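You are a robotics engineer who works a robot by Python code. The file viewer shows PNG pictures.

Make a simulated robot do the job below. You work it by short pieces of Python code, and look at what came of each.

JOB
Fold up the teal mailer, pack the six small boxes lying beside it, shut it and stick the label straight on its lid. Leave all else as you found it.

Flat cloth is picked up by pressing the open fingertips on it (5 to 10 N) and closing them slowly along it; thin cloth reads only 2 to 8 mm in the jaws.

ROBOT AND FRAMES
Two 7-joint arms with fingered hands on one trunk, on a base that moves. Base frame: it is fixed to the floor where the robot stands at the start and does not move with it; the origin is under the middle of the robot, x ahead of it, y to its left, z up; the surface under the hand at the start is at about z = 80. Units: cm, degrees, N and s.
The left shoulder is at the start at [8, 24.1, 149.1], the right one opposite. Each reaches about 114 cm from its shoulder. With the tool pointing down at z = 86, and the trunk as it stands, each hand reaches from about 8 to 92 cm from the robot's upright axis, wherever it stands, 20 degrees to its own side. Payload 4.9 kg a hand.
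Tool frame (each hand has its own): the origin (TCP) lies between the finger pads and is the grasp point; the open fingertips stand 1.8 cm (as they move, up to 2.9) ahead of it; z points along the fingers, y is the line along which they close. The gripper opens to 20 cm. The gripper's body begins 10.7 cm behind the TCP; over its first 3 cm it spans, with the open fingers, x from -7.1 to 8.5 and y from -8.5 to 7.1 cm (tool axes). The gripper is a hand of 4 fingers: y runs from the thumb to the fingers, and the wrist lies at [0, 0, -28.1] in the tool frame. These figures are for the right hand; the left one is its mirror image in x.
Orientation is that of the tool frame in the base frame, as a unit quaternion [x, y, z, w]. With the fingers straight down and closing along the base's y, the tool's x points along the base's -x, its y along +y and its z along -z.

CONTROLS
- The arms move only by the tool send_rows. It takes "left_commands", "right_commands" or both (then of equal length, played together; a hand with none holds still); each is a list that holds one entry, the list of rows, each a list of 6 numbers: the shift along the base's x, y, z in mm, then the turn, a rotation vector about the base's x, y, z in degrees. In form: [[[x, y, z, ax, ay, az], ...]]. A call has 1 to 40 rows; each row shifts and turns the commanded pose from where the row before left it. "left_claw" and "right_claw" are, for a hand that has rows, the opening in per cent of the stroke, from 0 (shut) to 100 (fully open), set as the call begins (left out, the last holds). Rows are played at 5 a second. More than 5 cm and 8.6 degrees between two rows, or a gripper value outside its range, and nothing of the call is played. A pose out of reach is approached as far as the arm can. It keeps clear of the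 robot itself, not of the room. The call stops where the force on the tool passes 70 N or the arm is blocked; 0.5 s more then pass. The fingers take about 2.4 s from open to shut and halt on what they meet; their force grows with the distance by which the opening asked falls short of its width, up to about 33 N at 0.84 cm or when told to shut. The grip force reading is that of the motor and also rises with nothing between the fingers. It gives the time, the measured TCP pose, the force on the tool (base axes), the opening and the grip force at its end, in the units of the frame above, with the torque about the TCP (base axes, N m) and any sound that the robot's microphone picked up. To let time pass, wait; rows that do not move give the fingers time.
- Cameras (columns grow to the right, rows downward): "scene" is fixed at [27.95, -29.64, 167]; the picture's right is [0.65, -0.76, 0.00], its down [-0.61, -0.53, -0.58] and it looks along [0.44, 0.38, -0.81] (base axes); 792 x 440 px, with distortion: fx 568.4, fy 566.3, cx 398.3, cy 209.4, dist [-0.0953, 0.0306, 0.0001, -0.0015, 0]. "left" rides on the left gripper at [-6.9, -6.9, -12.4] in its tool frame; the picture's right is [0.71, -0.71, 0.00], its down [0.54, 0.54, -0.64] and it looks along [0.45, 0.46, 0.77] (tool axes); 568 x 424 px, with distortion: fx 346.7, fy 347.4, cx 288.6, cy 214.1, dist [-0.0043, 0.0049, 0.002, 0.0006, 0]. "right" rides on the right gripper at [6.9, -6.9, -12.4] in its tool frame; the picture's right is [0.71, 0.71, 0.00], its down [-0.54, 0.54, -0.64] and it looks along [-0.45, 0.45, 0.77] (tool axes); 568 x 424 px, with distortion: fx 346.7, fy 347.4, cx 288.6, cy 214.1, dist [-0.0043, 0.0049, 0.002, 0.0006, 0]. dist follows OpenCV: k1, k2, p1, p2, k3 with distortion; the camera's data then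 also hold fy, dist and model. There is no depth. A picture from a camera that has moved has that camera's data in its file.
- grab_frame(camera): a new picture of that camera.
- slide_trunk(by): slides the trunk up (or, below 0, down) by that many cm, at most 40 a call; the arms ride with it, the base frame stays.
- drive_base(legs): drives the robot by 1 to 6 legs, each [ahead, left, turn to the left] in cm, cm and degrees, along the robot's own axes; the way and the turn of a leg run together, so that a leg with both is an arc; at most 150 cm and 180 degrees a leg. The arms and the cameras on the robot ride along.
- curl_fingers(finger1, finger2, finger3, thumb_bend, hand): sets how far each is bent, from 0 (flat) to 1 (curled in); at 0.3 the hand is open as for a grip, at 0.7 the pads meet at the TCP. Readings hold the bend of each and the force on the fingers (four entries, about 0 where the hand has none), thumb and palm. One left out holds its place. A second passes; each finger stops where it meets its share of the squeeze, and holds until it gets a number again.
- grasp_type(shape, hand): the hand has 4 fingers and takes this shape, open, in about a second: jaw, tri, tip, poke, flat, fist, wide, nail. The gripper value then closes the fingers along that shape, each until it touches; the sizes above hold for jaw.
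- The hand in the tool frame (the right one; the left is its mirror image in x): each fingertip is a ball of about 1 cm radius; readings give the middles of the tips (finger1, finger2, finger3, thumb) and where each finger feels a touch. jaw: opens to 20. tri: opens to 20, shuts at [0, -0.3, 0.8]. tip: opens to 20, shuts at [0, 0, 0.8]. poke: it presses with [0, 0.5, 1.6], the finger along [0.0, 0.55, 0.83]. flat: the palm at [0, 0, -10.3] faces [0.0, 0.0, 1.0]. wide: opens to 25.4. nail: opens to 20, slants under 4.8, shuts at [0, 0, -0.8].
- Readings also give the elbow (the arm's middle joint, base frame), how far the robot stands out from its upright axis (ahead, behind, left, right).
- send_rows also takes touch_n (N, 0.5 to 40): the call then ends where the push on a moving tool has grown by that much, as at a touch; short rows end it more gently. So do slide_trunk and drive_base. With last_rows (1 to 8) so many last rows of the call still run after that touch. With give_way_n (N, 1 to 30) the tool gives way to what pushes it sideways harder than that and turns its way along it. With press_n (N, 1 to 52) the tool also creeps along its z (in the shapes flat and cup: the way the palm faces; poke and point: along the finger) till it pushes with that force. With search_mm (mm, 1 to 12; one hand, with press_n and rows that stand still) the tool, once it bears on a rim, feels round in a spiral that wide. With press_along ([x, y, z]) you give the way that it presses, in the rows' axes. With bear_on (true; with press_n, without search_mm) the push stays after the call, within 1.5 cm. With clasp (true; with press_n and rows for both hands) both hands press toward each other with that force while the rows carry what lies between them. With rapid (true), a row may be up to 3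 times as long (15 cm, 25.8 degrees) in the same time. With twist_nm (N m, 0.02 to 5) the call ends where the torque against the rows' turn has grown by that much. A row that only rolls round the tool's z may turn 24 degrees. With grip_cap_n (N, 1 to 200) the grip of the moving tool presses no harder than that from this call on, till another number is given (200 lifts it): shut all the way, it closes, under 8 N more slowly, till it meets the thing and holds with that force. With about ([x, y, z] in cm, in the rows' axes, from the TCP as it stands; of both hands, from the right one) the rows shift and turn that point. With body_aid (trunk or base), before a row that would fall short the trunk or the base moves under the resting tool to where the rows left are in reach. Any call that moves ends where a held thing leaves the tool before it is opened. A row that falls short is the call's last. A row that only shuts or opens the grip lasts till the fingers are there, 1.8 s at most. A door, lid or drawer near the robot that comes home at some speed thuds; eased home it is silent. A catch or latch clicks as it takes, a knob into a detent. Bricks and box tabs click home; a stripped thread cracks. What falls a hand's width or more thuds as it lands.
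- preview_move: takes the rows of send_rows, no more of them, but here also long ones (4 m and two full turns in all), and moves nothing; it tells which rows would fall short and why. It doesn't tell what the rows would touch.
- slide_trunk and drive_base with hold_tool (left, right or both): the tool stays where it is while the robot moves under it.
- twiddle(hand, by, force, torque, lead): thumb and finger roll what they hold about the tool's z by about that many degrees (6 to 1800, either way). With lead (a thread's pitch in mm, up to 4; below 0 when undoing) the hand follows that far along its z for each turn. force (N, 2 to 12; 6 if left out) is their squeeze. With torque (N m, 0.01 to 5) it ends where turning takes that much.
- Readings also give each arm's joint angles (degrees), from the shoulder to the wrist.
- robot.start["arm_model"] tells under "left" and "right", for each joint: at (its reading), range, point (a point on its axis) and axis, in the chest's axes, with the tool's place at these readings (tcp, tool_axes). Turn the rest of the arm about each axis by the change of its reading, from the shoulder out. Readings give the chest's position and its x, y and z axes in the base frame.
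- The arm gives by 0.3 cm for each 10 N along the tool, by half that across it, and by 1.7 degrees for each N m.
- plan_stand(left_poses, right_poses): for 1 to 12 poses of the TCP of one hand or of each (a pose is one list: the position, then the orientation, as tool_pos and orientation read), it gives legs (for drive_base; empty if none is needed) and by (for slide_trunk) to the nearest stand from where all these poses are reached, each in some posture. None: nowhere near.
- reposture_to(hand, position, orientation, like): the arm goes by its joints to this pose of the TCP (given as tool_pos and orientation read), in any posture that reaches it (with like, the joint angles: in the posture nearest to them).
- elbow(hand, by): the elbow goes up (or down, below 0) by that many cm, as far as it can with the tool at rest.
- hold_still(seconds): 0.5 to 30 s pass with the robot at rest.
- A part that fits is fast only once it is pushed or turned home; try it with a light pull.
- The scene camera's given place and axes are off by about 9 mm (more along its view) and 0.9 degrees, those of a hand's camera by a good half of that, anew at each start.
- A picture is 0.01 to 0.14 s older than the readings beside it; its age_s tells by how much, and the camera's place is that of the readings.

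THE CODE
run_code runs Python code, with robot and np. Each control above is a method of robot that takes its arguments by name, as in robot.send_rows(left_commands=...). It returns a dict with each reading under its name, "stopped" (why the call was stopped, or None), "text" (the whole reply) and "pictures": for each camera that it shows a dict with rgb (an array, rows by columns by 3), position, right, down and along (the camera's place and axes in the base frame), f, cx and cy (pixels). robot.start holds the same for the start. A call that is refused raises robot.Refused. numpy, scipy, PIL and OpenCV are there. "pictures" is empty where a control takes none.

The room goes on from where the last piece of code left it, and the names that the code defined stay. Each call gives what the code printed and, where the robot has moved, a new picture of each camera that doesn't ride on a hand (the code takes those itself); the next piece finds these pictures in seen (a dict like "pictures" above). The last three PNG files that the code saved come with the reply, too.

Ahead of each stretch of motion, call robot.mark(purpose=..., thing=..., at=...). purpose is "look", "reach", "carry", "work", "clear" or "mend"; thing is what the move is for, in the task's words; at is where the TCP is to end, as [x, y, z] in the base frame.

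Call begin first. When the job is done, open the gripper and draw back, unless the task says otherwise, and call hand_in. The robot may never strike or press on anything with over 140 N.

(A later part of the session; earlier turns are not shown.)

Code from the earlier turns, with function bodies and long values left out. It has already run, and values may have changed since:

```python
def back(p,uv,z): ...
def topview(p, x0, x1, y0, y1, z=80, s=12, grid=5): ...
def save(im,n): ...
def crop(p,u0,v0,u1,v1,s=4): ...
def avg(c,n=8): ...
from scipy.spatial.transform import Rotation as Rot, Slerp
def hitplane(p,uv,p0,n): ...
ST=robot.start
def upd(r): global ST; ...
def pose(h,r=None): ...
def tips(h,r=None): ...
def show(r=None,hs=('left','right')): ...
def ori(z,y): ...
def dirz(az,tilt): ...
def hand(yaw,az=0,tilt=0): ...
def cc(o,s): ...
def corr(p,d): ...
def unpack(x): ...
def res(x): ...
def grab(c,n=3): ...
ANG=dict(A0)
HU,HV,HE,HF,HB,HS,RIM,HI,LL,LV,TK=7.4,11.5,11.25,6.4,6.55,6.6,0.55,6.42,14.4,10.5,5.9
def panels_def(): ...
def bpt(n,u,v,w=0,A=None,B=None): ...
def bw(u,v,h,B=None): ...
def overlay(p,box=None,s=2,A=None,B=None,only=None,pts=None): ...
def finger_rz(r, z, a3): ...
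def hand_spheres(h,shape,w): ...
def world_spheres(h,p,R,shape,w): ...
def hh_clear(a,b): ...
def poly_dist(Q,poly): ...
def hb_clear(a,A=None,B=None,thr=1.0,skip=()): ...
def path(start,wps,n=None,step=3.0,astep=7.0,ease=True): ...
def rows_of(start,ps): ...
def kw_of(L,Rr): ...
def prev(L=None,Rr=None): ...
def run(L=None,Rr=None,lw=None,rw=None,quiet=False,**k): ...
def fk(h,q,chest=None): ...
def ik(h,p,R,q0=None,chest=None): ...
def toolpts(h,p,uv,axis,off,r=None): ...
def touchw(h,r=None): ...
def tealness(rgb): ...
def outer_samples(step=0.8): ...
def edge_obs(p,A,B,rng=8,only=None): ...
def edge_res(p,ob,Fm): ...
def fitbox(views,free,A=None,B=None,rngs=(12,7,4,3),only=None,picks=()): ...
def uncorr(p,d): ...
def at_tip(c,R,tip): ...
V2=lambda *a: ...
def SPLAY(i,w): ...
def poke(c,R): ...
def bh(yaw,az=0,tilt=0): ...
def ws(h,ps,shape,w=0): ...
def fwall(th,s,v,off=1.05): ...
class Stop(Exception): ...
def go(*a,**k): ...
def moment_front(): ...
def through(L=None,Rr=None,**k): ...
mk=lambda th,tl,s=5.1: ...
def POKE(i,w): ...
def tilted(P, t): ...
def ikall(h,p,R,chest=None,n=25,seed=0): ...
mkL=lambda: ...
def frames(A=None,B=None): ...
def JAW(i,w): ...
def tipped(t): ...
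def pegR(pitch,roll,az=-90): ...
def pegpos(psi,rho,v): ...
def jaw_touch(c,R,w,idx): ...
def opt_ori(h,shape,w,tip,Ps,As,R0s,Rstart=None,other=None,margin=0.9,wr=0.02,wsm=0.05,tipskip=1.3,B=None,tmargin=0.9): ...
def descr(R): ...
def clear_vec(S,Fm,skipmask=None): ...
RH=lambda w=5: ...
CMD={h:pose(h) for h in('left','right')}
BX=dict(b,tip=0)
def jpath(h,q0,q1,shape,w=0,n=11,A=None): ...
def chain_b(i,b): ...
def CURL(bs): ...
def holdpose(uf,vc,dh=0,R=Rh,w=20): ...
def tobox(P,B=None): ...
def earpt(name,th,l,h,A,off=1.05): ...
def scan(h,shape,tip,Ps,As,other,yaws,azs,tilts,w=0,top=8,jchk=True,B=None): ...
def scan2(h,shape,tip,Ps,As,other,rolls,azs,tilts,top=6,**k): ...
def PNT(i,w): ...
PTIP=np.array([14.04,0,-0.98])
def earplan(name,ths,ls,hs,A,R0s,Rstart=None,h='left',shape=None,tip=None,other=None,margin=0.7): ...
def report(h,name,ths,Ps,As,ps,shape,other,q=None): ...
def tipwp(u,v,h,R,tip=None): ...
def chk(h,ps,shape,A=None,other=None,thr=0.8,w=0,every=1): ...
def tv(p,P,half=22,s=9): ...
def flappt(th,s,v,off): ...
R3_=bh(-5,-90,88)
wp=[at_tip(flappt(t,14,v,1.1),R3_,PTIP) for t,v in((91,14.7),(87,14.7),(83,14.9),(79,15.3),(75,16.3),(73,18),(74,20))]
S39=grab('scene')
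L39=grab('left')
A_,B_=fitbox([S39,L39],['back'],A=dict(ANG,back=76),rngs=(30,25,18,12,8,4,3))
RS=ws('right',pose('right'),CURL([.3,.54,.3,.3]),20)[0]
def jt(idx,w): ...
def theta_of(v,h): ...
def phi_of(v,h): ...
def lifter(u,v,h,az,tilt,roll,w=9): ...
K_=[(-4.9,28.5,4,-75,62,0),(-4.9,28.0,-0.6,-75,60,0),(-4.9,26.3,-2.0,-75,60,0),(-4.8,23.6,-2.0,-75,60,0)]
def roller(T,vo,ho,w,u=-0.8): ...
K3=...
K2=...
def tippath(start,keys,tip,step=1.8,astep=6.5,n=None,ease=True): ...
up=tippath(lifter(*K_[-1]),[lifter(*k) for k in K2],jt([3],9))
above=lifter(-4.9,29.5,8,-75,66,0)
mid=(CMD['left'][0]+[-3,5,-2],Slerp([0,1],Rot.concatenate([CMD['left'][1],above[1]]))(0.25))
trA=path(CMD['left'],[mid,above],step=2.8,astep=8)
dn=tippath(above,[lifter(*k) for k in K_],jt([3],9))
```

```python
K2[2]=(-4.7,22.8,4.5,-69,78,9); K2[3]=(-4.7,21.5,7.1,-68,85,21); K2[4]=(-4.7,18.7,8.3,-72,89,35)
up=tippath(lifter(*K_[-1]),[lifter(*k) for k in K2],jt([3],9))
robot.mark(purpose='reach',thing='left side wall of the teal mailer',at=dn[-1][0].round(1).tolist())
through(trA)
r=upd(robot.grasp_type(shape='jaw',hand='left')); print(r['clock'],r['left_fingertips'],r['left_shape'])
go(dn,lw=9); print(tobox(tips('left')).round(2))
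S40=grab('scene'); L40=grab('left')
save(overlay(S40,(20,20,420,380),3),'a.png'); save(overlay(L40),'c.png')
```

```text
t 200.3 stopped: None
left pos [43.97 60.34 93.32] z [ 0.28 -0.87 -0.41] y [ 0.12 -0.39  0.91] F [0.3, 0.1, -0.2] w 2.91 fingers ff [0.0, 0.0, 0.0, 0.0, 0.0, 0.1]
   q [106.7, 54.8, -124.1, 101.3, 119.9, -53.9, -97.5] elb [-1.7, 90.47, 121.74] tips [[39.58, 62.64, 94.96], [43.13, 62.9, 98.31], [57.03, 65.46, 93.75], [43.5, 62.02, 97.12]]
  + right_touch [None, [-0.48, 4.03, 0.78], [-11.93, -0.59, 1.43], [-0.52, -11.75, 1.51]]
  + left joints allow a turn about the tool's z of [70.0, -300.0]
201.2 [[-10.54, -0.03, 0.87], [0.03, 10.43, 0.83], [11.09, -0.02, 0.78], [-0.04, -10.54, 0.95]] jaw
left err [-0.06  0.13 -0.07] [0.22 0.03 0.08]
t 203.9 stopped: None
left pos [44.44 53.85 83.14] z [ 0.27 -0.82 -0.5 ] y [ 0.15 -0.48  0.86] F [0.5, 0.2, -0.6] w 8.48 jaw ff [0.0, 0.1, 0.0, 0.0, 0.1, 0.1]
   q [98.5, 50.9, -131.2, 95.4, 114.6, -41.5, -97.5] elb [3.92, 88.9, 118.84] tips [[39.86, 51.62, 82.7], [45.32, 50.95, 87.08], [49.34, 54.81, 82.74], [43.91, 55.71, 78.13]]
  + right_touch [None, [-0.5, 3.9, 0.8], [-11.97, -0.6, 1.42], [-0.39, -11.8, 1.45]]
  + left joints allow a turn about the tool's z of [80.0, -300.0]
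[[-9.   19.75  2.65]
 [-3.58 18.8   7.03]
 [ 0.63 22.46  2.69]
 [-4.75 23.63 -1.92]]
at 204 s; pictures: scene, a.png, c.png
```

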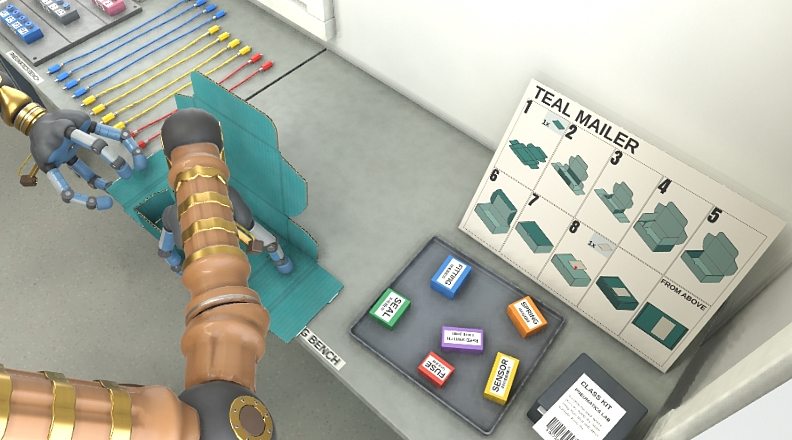

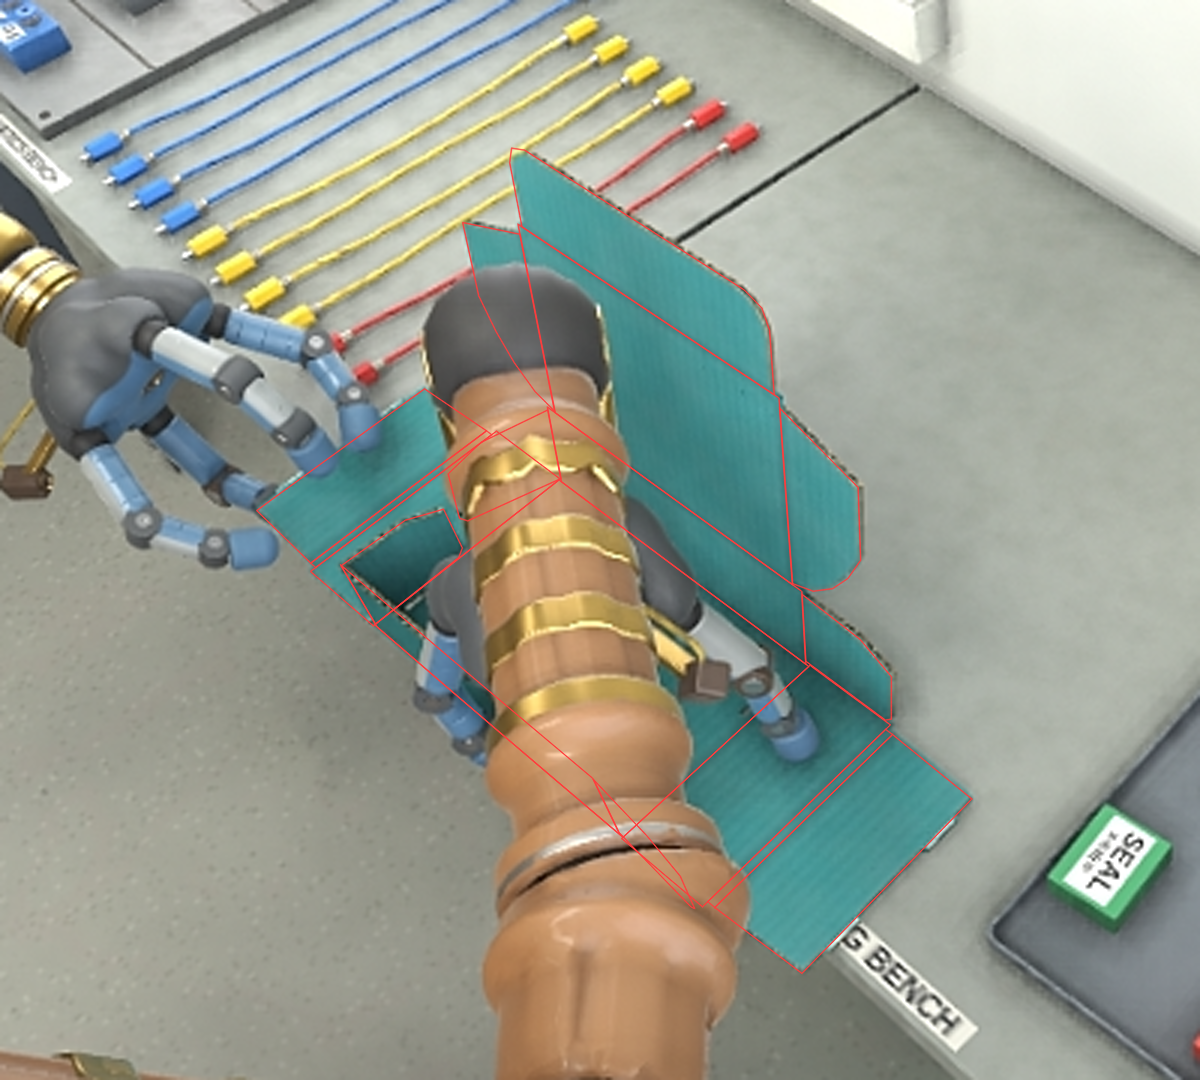

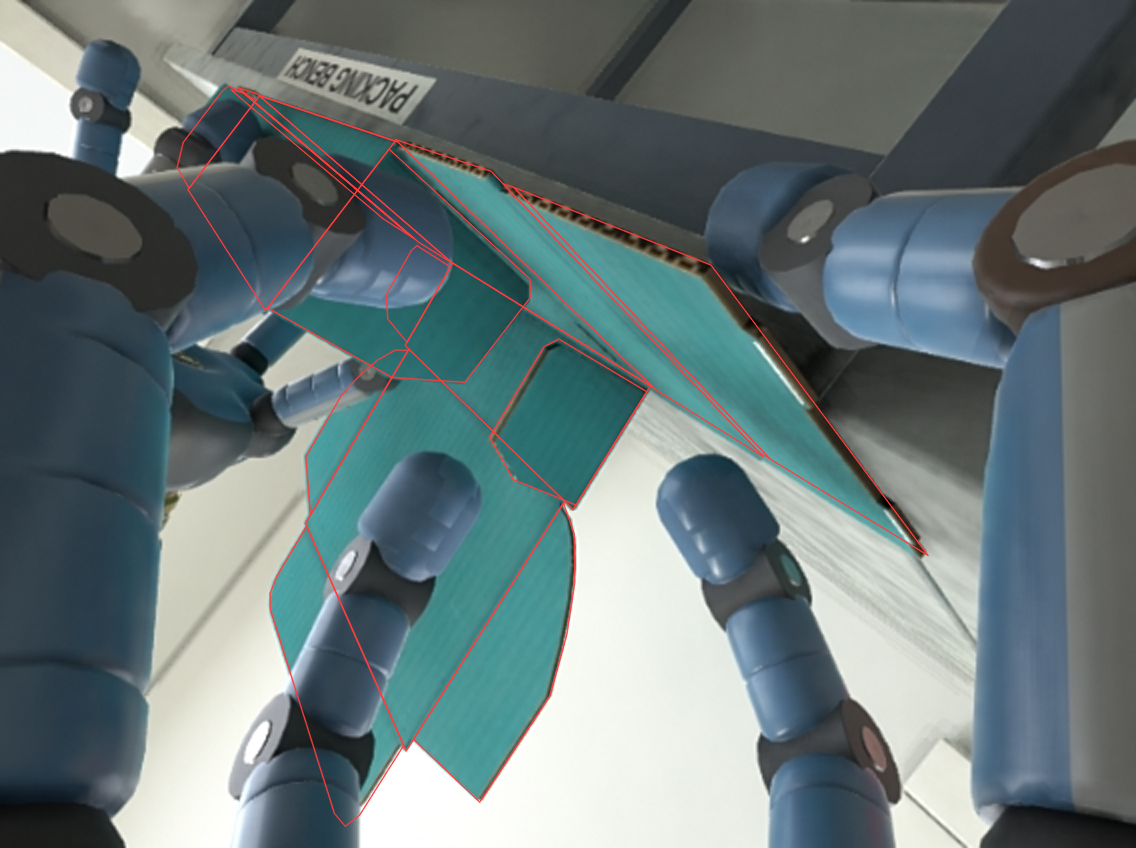

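```python
print(ST['left_fingertips'])
robot.mark(purpose='work',thing='left side wall of the teal mailer',at=up[-1][0].round(1).tolist())
go(up,lw=9.4); print(ST['left_fingertips'],tobox(tips('left')).round(2),touchw('left'),ST['right_finger forces'],ST['right_wrist_force'])
S41=grab('scene'); L41=grab('left'); R41=grab('right')
A_,B_=fitbox([S41,L41,R41],['x','y','yaw','back','front','sL','r1L'],A=dict(ANG,sL=89,eBL=89,back=79,r1L=3),rngs=(18,12,8,4,3))
save(overlay(S41,(20,20,420,380),3,A=A_,B=B_),'a.png'); save(overlay(R41,A=A_,B=B_),'b.png'); save(overlay(L41,A=A_,B=B_),'c.png')
```

```text
[[-5.04, -0.02, 0.83], [-0.05, 4.93, 0.64], [4.96, -0.05, 0.72], [0.07, -5.3, 0.85]]
left err [-0.    0.21 -0.29] [ 0.12  0.11 -0.54]
t 207.4 stopped: None
left pos [48.32 46.04 91.35] z [ 0.08 -1.   -0.  ] y [0.71 0.05 0.71] F [-0.3, 1.1, 0.8] w 9.37 jaw ff [0.0, 0.0, 0.0, 0.0, 1.6, 0.0]
   q [83.9, 39.6, -116.8, 76.5, 140.8, -69.8, -74.3] elb [11.87, 82.15, 113.34] tips [[44.48, 44.93, 95.27], [52.26, 45.47, 95.24], [52.38, 45.54, 87.37], [44.38, 44.96, 87.32]]
  + left_touch [None, None, None, [0.36, -6.0, 1.87]]
  + right_touch [None, [-0.45, 3.92, 0.76], [-12.05, -0.6, 1.36], [-0.43, -11.86, 1.52]]
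  + left joints allow a turn about the tool's z of [110.0, -260.0]
[[-5.54, -0.01, 0.81], [-0.02, 5.5, 0.86], [5.65, 0.03, 0.81], [0.02, -5.68, 0.79]] [[-4.73 12.83 15.22]
 [ 3.07 12.98 15.19]
 [ 3.2  13.05  7.32]
 [-4.82 12.87  7.27]] [None, None, None, [44.48, 43.88, 86.86]] [0.0, 1.7, 10.6, 0.1, 10.1, 0.0] [-4.2, -1.8, 20.9]
{'x': (49.89, 0.02), 'y': (32.1, 0.03), 'yaw': (2.86, 0.07), 'back': (78.23, 0.07), 'front': (90.98, 0.26), 'sL': (89.51, 1.51), 'r1L': (3.97, 2.81)} [118, 68, 11] med 0.53
at 207 s; pictures: scene, a.png, b.png, c.png
```

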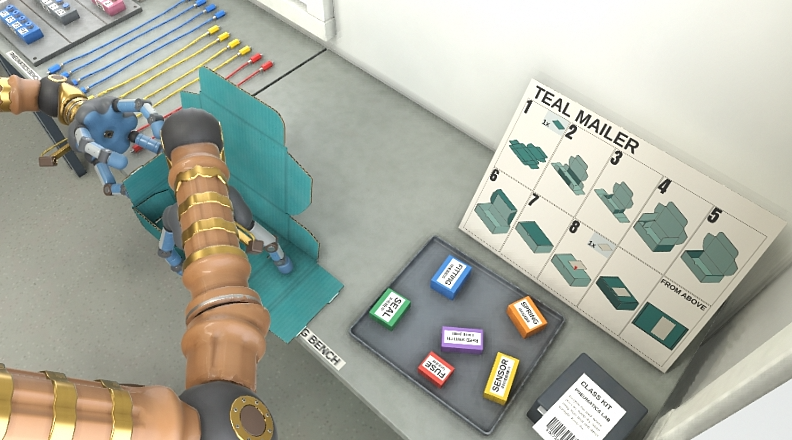

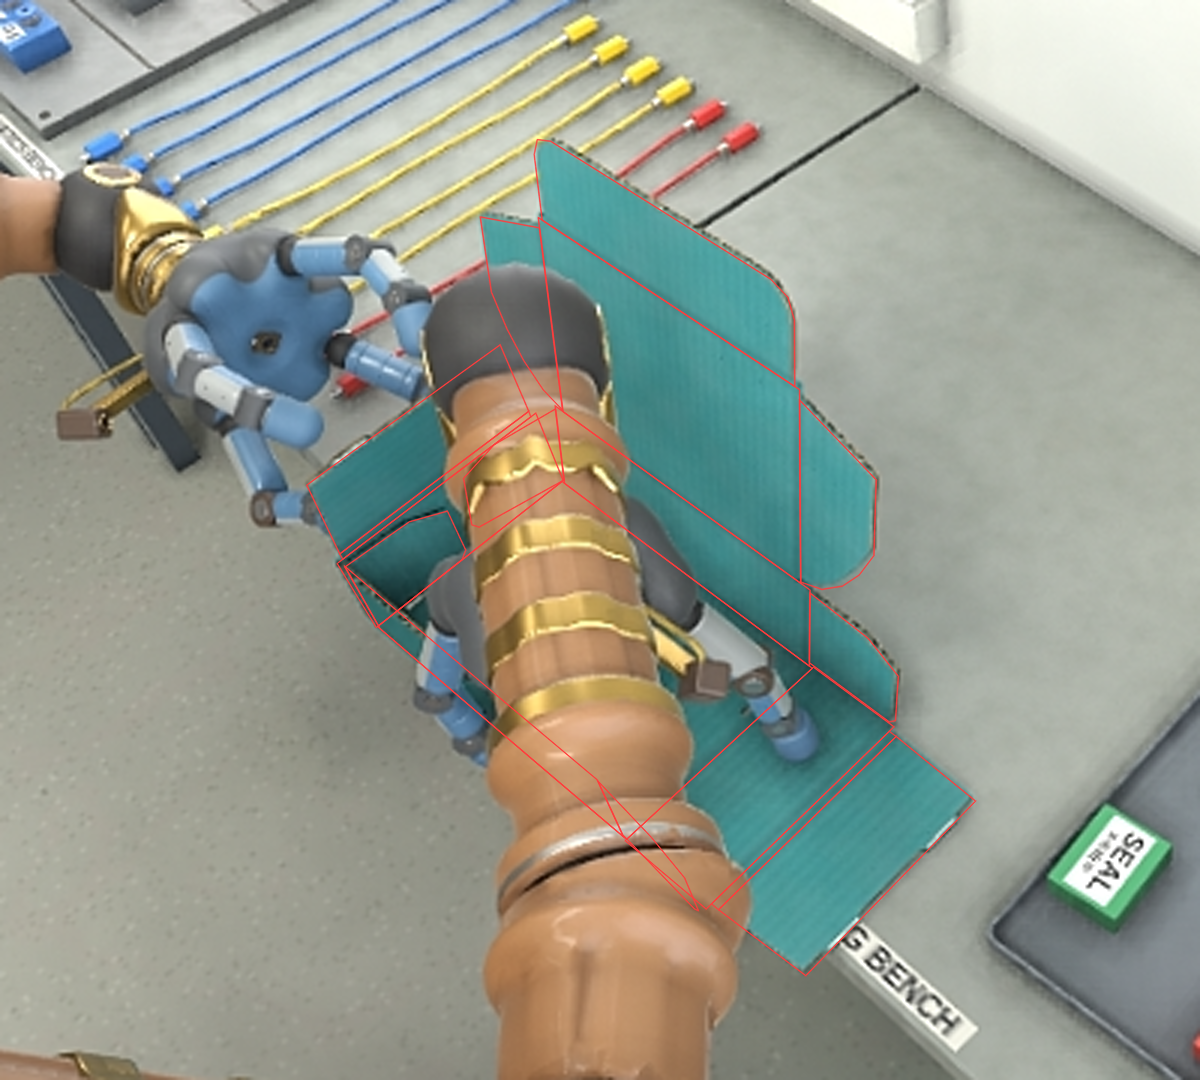

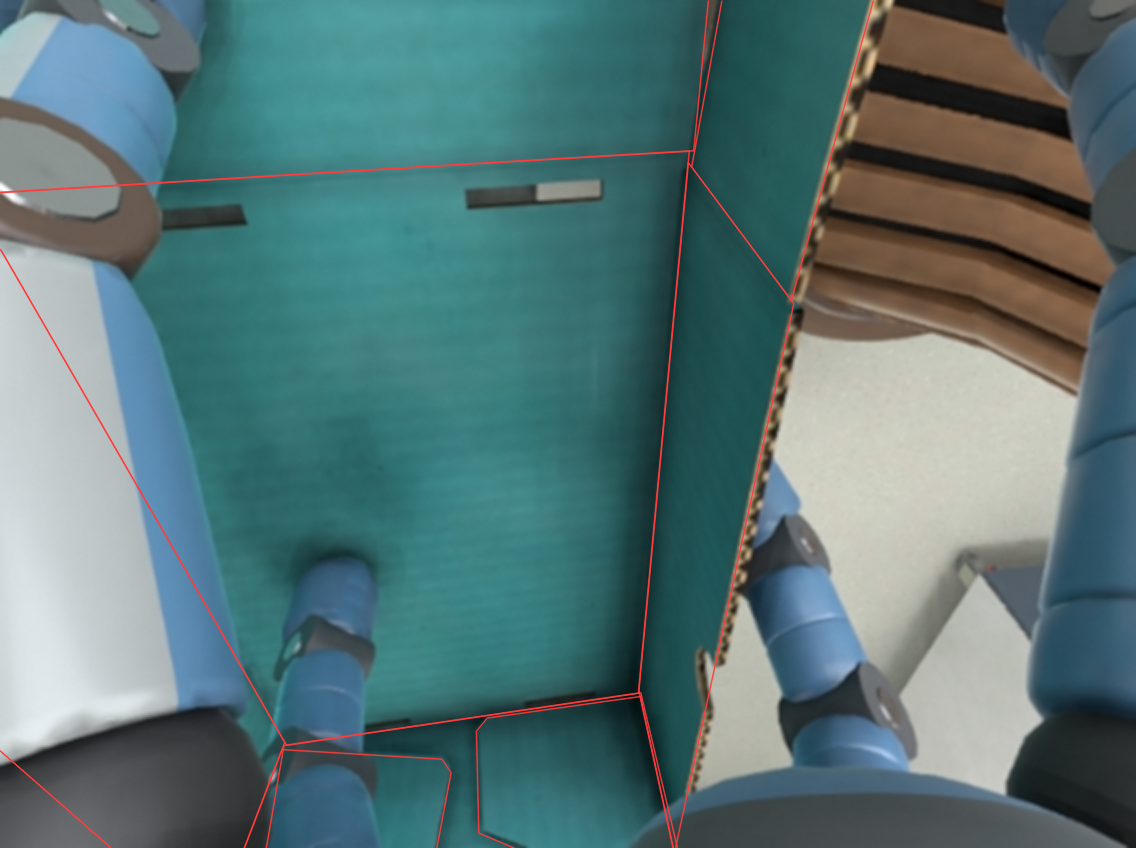

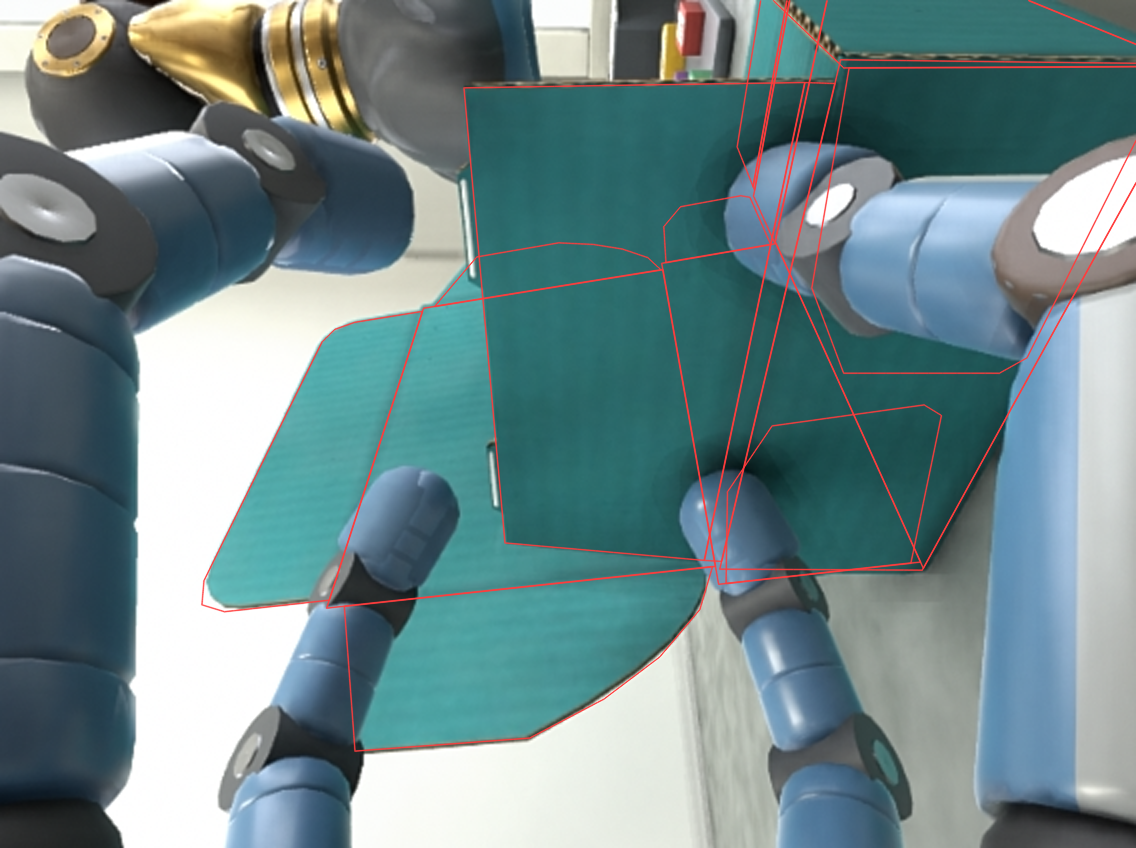

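```python
ANG.update(back=78.2,sL=89,eBL=89,r1L=3)
W=9.3
K3=[(90,12.8,6.3),(88,12.8,5.3),(82,12.85,5.0),(72,12.95,4.7),(60,13.0,4.4),(48,13.0,4.0),(38,12.95,3.7),(29,12.9,3.5)]
ro=tippath(CMD['left'],[roller(*k,W) for k in K3],jt([2,3],W),step=1.0,astep=5)
print(len(ro)); r=prev(ro)
if 'every row is in reach' in r['text']:
    robot.mark(purpose='work',thing='left inner wall of the teal mailer',at=ro[-1][0].round(1).tolist())
    r=run(ro,touch_n=9); print(tobox(tips('left')).round(2),touchw('left'),ST['right_finger forces'],ST['right_wrist_force'])
    S42=grab('scene'); L42=grab('left'); R42=grab('right')
    I=tobox(tips('left'))[:2].mean(0); r1,r2=phi_of(I[1],I[2]); print(r1,r2)
    A_,B_=fitbox([S42],['back'],A=dict(ANG,r1L=r1,r2L=r2,back=82),rngs=(25,18,12,8,4,3))
    save(overlay(S42,(20,20,420,380),3,A=A_,B=B_),'a.png'); save(overlay(R42,A=A_,B=B_),'b.png'); save(overlay(L42,A=A_,B=B_),'c.png')
```

```text
17
every row is in reach
left fingertips at the last pose, as now bent (base frame): [[44.8, 38.2, 87.3], [52.7, 38.6, 87.3], [52.4, 45.6, 83.5], [44.4, 45.1, 83.5]]
left err [-0.    0.17  0.  ] [-0.14  0.14 -0.24]
t 211.6 stopped: None
left pos [48.55 42.26 86.19] z [ 0.02 -0.49 -0.87] y [ 0.74 -0.58  0.34] F [-1.1, 0.7, 3.2] w 9.36 jaw ff [2.0, 1.0, 0.1, 0.0, 0.0, 0.1]
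   q [49.1, 77.0, -133.8, 108.4, 72.1, -27.5, 22.0] elb [35.69, 86.39, 136.07] tips [[44.55, 38.06, 87.36], [52.77, 38.53, 87.39], [52.41, 45.52, 83.54], [44.37, 45.12, 83.49]]
  + left_touch [[-5.75, -0.63, 1.99], [0.49, 5.59, 1.94], None, None]
  + right_touch [None, [-0.55, 4.03, 0.85], [-12.12, -0.61, 1.42], [-0.52, -11.91, 1.46]]
  + left joints allow a turn about the tool's z of [220.0, -200.0]
[[-5.    5.97  7.31]
 [ 3.23  6.03  7.34]
 [ 3.23 13.02  3.49]
 [-4.82 13.03  3.44]] [[44.23, 37.93, 86.23], [53.03, 38.37, 86.24], None, None] [0.0, 1.7, 9.8, 0.1, 10.3, 0.1] [-3.5, -1.1, 20.0]
90 4.962063049739285
{'back': (78.82, 0.09)} [105] med 0.35
at 212 s; pictures: scene, a.png, b.png, c.png
```

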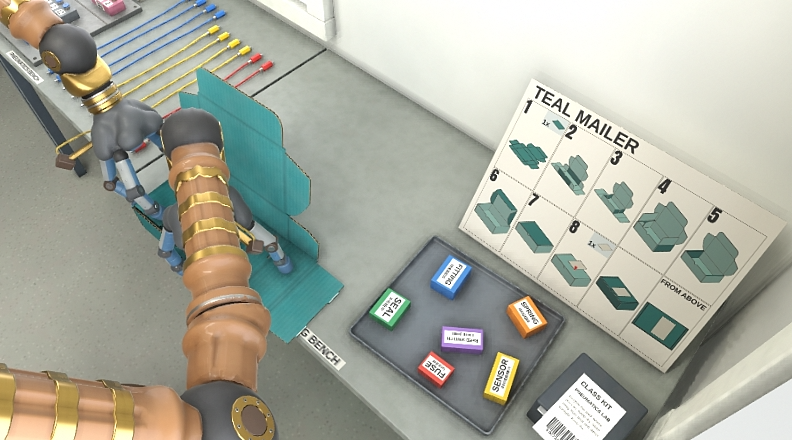

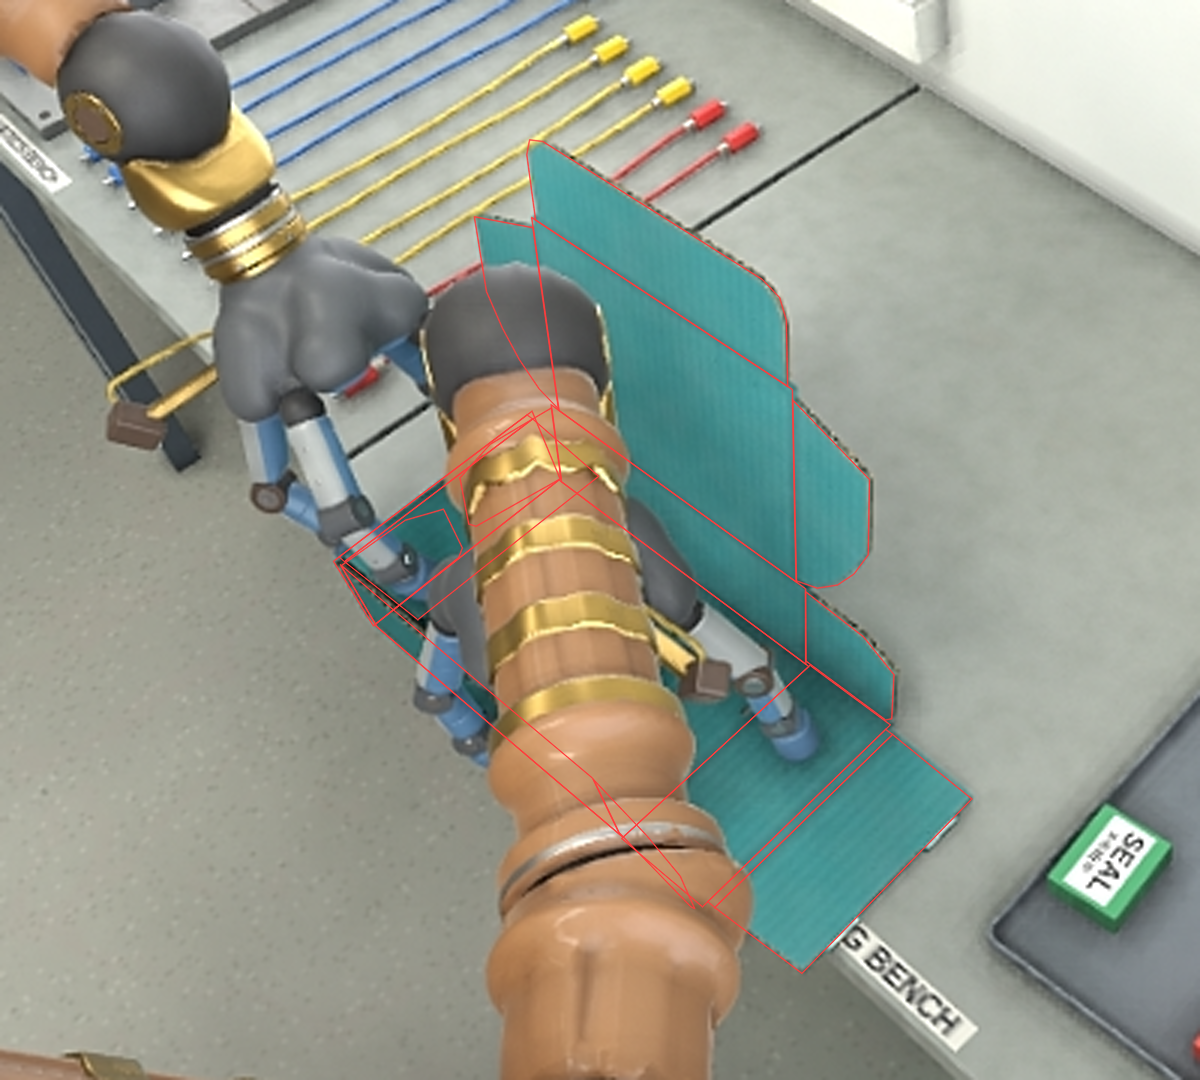

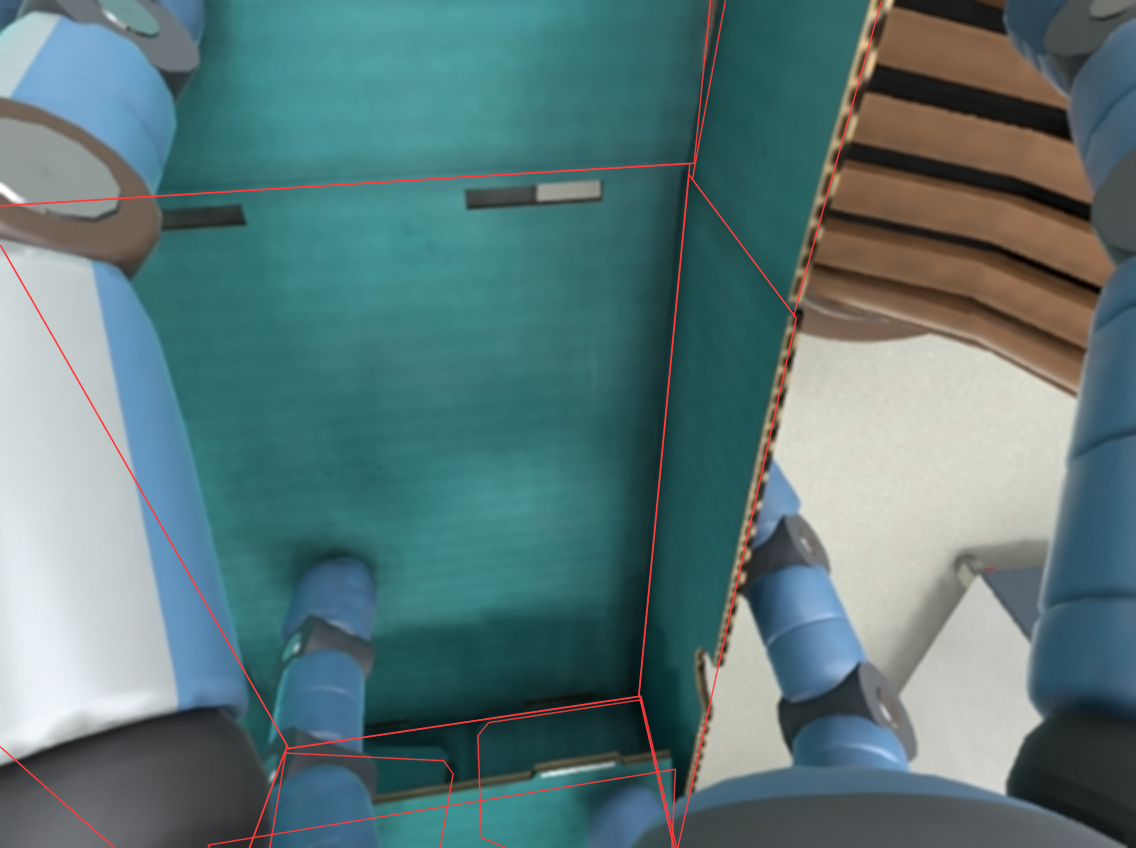

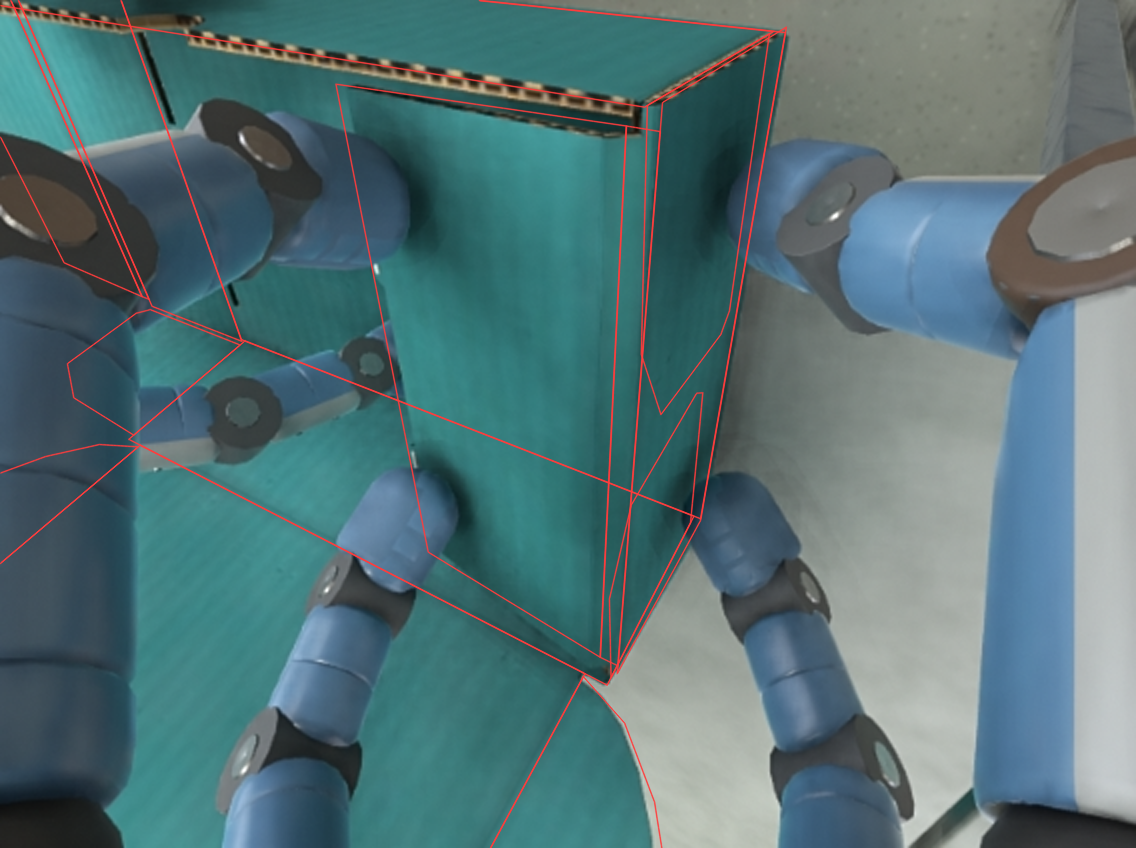

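```python
def info(h='left'):
    o='right' if h=='left' else 'left'
    print(ST['clock'],'stop',ST['stopped'],'w',ST[h+'_grip_width'],'F',ST[h+'_wrist_force'],'ff',ST[h+'_finger forces'],'tips',tobox(tips(h)).round(2).tolist(),'| other',ST[o+'_wrist_force'],ST[o+'_finger forces'])
    for k in ST:
        if 'sound' in k or 'heard' in k or 'micro' in k: print('   SOUND',k,ST[k])
def lead(p0,p1,fr=(0.55,0.9,1.0)):
    sl=Slerp([0,1],Rot.concatenate([p0[1],p1[1]])); return [(p0[0]+(p1[0]-p0[0])*f,sl(f)) for f in fr]
robot.mark(purpose='work',thing='left inner wall of the teal mailer',at=roller(4,12.65,3.0,1.8)[0].round(1).tolist())
for T_,vo,ho,w in ((20,12.95,3.3,6.7),(11,12.85,3.1,4.2)):
    go(lead(CMD['left'],roller(T_,vo,ho,w)),lw=w,quiet=True,grip_cap_n=16); info()
    if max(ST['left_finger forces'])>9: break
S43=grab('scene'); L43=grab('left'); R43=grab('right')
I=tobox(tips('left'))[:2].mean(0); r1,r2=phi_of(I[1],I[2]); print(r1,r2)
A_,B_=fitbox([S43],['back'],A=dict(ANG,r1L=r1,r2L=r2,back=82),rngs=(25,18,12,8,4,3))
save(overlay(R43,A=A_,B=B_),'b.png'); save(overlay(L43,A=A_,B=B_,only=['sL','r1L','r2L']),'c.png')
```

```text
212.7 stop None w 7.04 F [0.6, -3.6, 4.3] ff [3.1, 3.2, 0.6, 0.1, 0.7, 0.0] tips [[-4.03, 6.97, 5.56], [2.34, 6.96, 5.65], [2.05, 12.89, 3.63], [-3.83, 12.87, 3.55]] | other [-2.3, -0.3, 19.8] [0.1, 1.7, 9.9, 0.0, 10.0, 0.0]
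Traceback (most recent call last):
  File "code83", line 11, in <module>
    go(lead(CMD['left'],roller(T_,vo,ho,w)),lw=w,quiet=True,grip_cap_n=16); info()
    ~~^^^^^^^^^^^^^^^^^^^^^^^^^^^^^^^^^^^^^^^^^^^^^^^^^^^^^^^^^^^^^^^^^^^^
  File "code25", line 5, in go
    if r['stopped']: raise Stop(r['stopped'])
                     ^^^^^^^^^^^^^^^^^^^^^^^^
Stop: stopped in row 3 (left hand): the held thing left the tool; the commanded pose is now the measured one
at 214 s; pictures: scene
```

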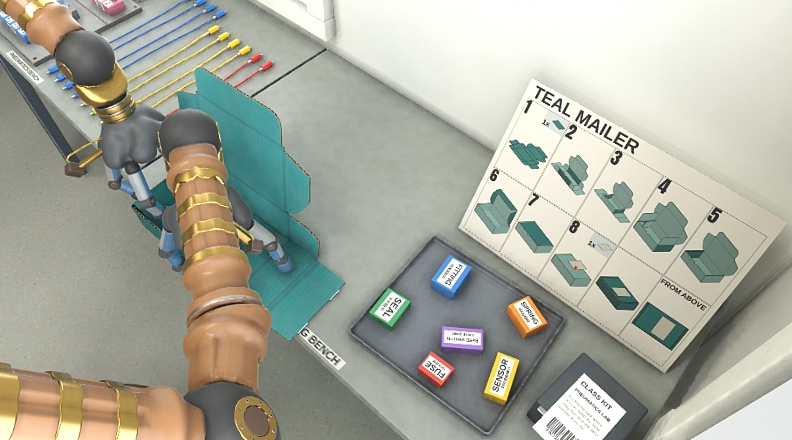

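```python
info(); print(descr(pose('left')[1]),touchw('left'),ST['text'][:300])
S43=grab('scene'); L43=grab('left'); R43=grab('right')
I=tobox(tips('left'))[:2].mean(0); r1,r2=phi_of(I[1],I[2]); print(r1,r2)
A_,B_=fitbox([S43],['back'],A=dict(ANG,r1L=r1,r2L=r2,back=80),rngs=(25,18,12,8,4,3))
save(overlay(R43,A=A_,B=B_),'b.png'); save(overlay(L43,A=A_,B=B_,only=['sL','r1L','r2L']),'c.png'); save(crop(L43,200,0,420,360,4),'a.png')
```

```text
213.8 stop stopped in row 3 (left hand): the held thing left the tool; the commanded pose is now the measured one w 7.04 F [0.6, -1.4, 1.6] ff [2.0, 1.4, 1.1, 0.0, 0.2, 0.0] tips [[-3.55, 7.1, 5.12], [2.38, 7.18, 5.14], [2.25, 13.03, 3.65], [-3.39, 13.07, 3.46]] | other [-0.8, 0.4, 1.5] [0.0, 1.4, 0.8, 0.0, 1.3, 0.1]
yaw -42 az -86 tilt 15 [[45.6, 39.47, 84.03], [52.18, 39.91, 84.03], [51.41, 44.62, 83.77], None] clock: 213.8
left_tool_pos: [48.74, 42.72, 85.07]
left_orientation: [0.907, 0.401, -0.045, 0.122]
left_wrist_force: [0.6, -1.4, 1.6]
left_wrist_torque: [-0.09, 0.01, 0.01]
left_grip_width: 7.04
left_grasp_force: 4.6
left_shape: jaw
left_bend: [0.57, 0.57, 0.58, 0.57]
left_finger forces: [2.0, 1.4, 1
90 37.23082970924524
{'back': (78.91, 0.1)} [96] med 0.85
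at 214 s; pictures: b.png, c.png, a.png
```

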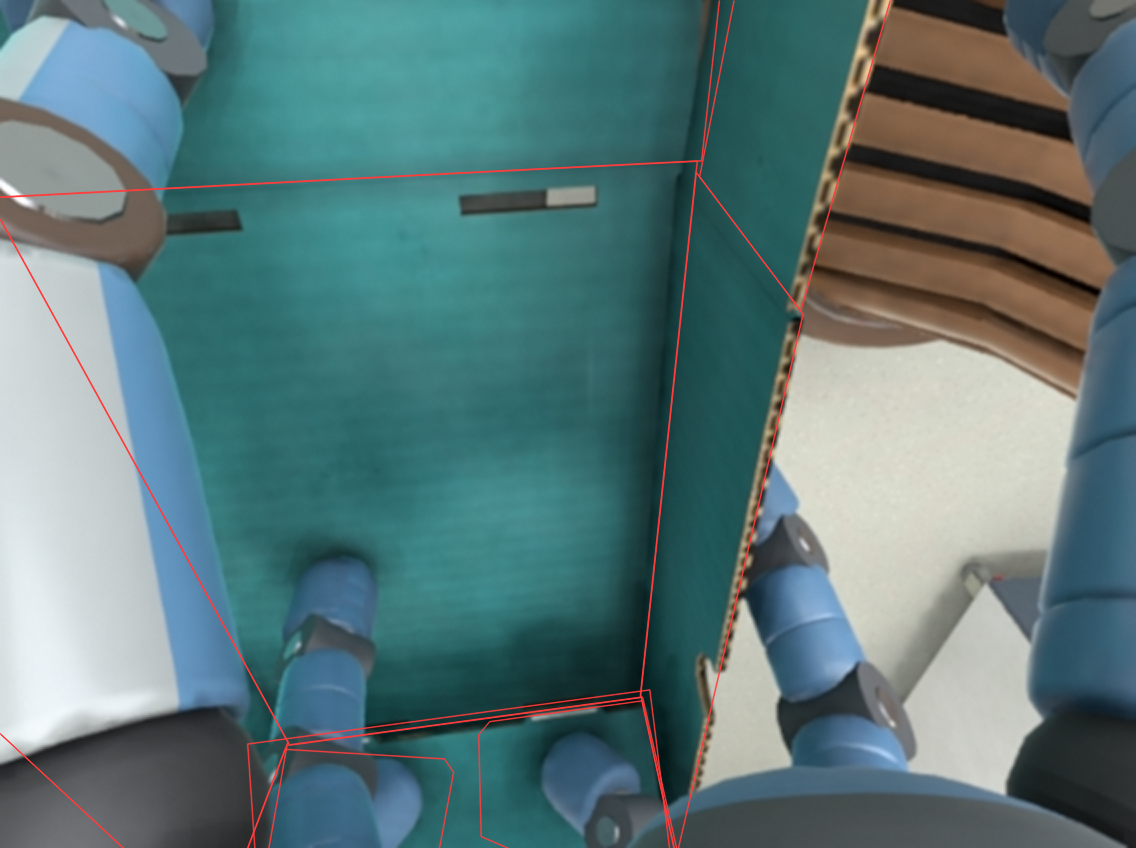

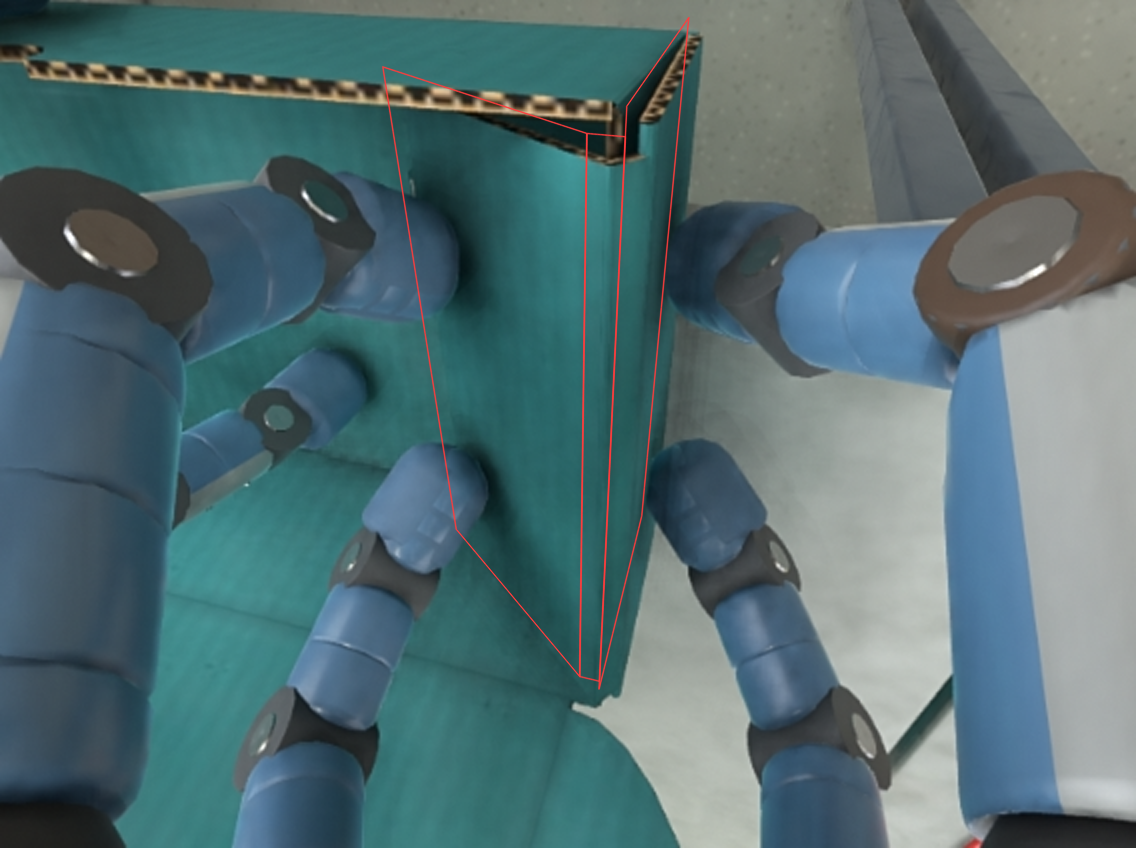

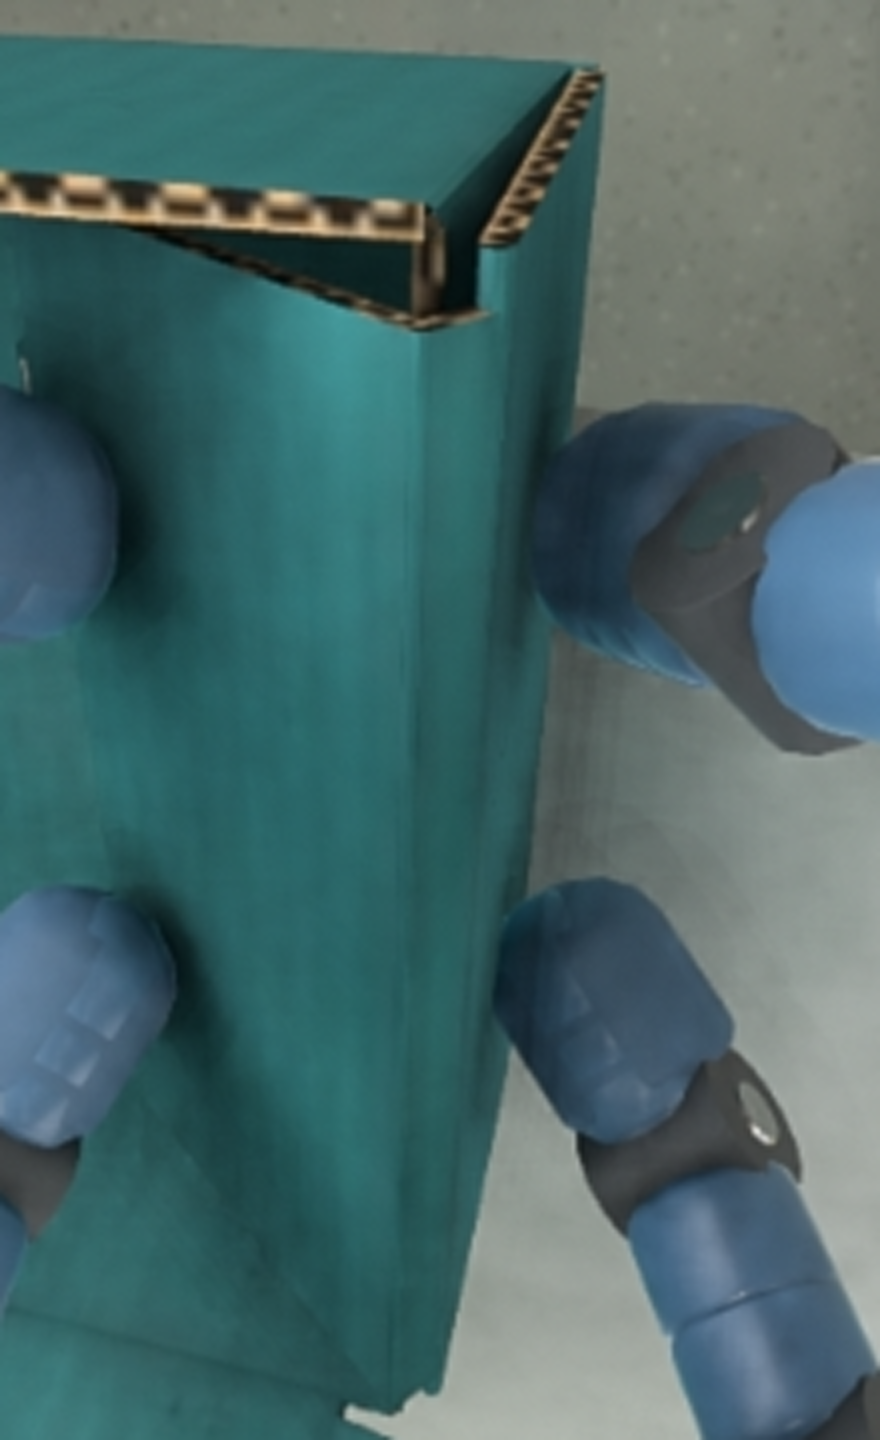

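```python
CMD['right']=pose('right'); CMD['left']=pose('left')
robot.mark(purpose='work',thing='base of the teal mailer',at=CMD['right'][0].round(1).tolist())
r=run(None,[CMD['right']]*4,press_n=22,press_along=[0,0,-1],bear_on=True,quiet=True); info('right')
robot.mark(purpose='work',thing='left inner wall of the teal mailer',at=roller(4,12.65,3.0,1.8)[0].round(1).tolist())
CMD['left']=pose('left')
r=run([CMD['left']]*3,lw=0,grip_cap_n=14,quiet=True); info(); print(ST['left_fingertips'],ST['left_grasp_force'],ST.get('right_still pressing with'))
S44=grab('scene'); L44=grab('left'); R44=grab('right')
A_,B_=fitbox([S44,R44],['x','y','yaw','back','front'],A=dict(ANG,r1L=90,r2L=50,back=80),rngs=(12,8,4,3))
save(overlay(R44,A=A_,B=B_),'b.png'); save(overlay(L44,A=A_,B=B_,only=['sL','r1L','r2L']),'c.png')
```

```text
214.8 stop None w 14.06 F [-5.7, -1.3, 17.9] ff [0.0, 1.5, 7.8, 0.0, 9.4, 0.1] tips [[-12.54, -14.8, 2.83], [-8.05, -3.98, 2.19], [3.15, 1.05, 1.06], [3.01, -14.73, 0.96]] | other [2.0, -0.7, 2.3] [1.7, 1.8, 0.9, 0.0, 0.4, 0.1]
215.5 stop None w 6.99 F [1.4, -1.0, 3.3] ff [1.8, 1.8, 0.9, 0.0, 0.3, 0.1] tips [[-3.68, 7.24, 5.18], [2.21, 7.35, 5.21], [2.13, 13.07, 3.86], [-3.59, 13.14, 3.52]] | other [-6.3, -2.9, 19.5] [0.0, 1.3, 9.4, 0.0, 10.0, 0.0]
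[[-4.28, 0.19, 0.71], [-0.03, 4.27, 0.67], [4.05, 0.05, 0.51], [0.1, -4.09, 0.81]] 5.0 22
{'x': (50.23, 0.06), 'y': (32.6, 0.04), 'yaw': (3.36, 0.13), 'back': (79.85, 0.17), 'front': (87.47, 0.42)} [100, 14] med 0.24
at 216 s; pictures: scene, b.png, c.png
```

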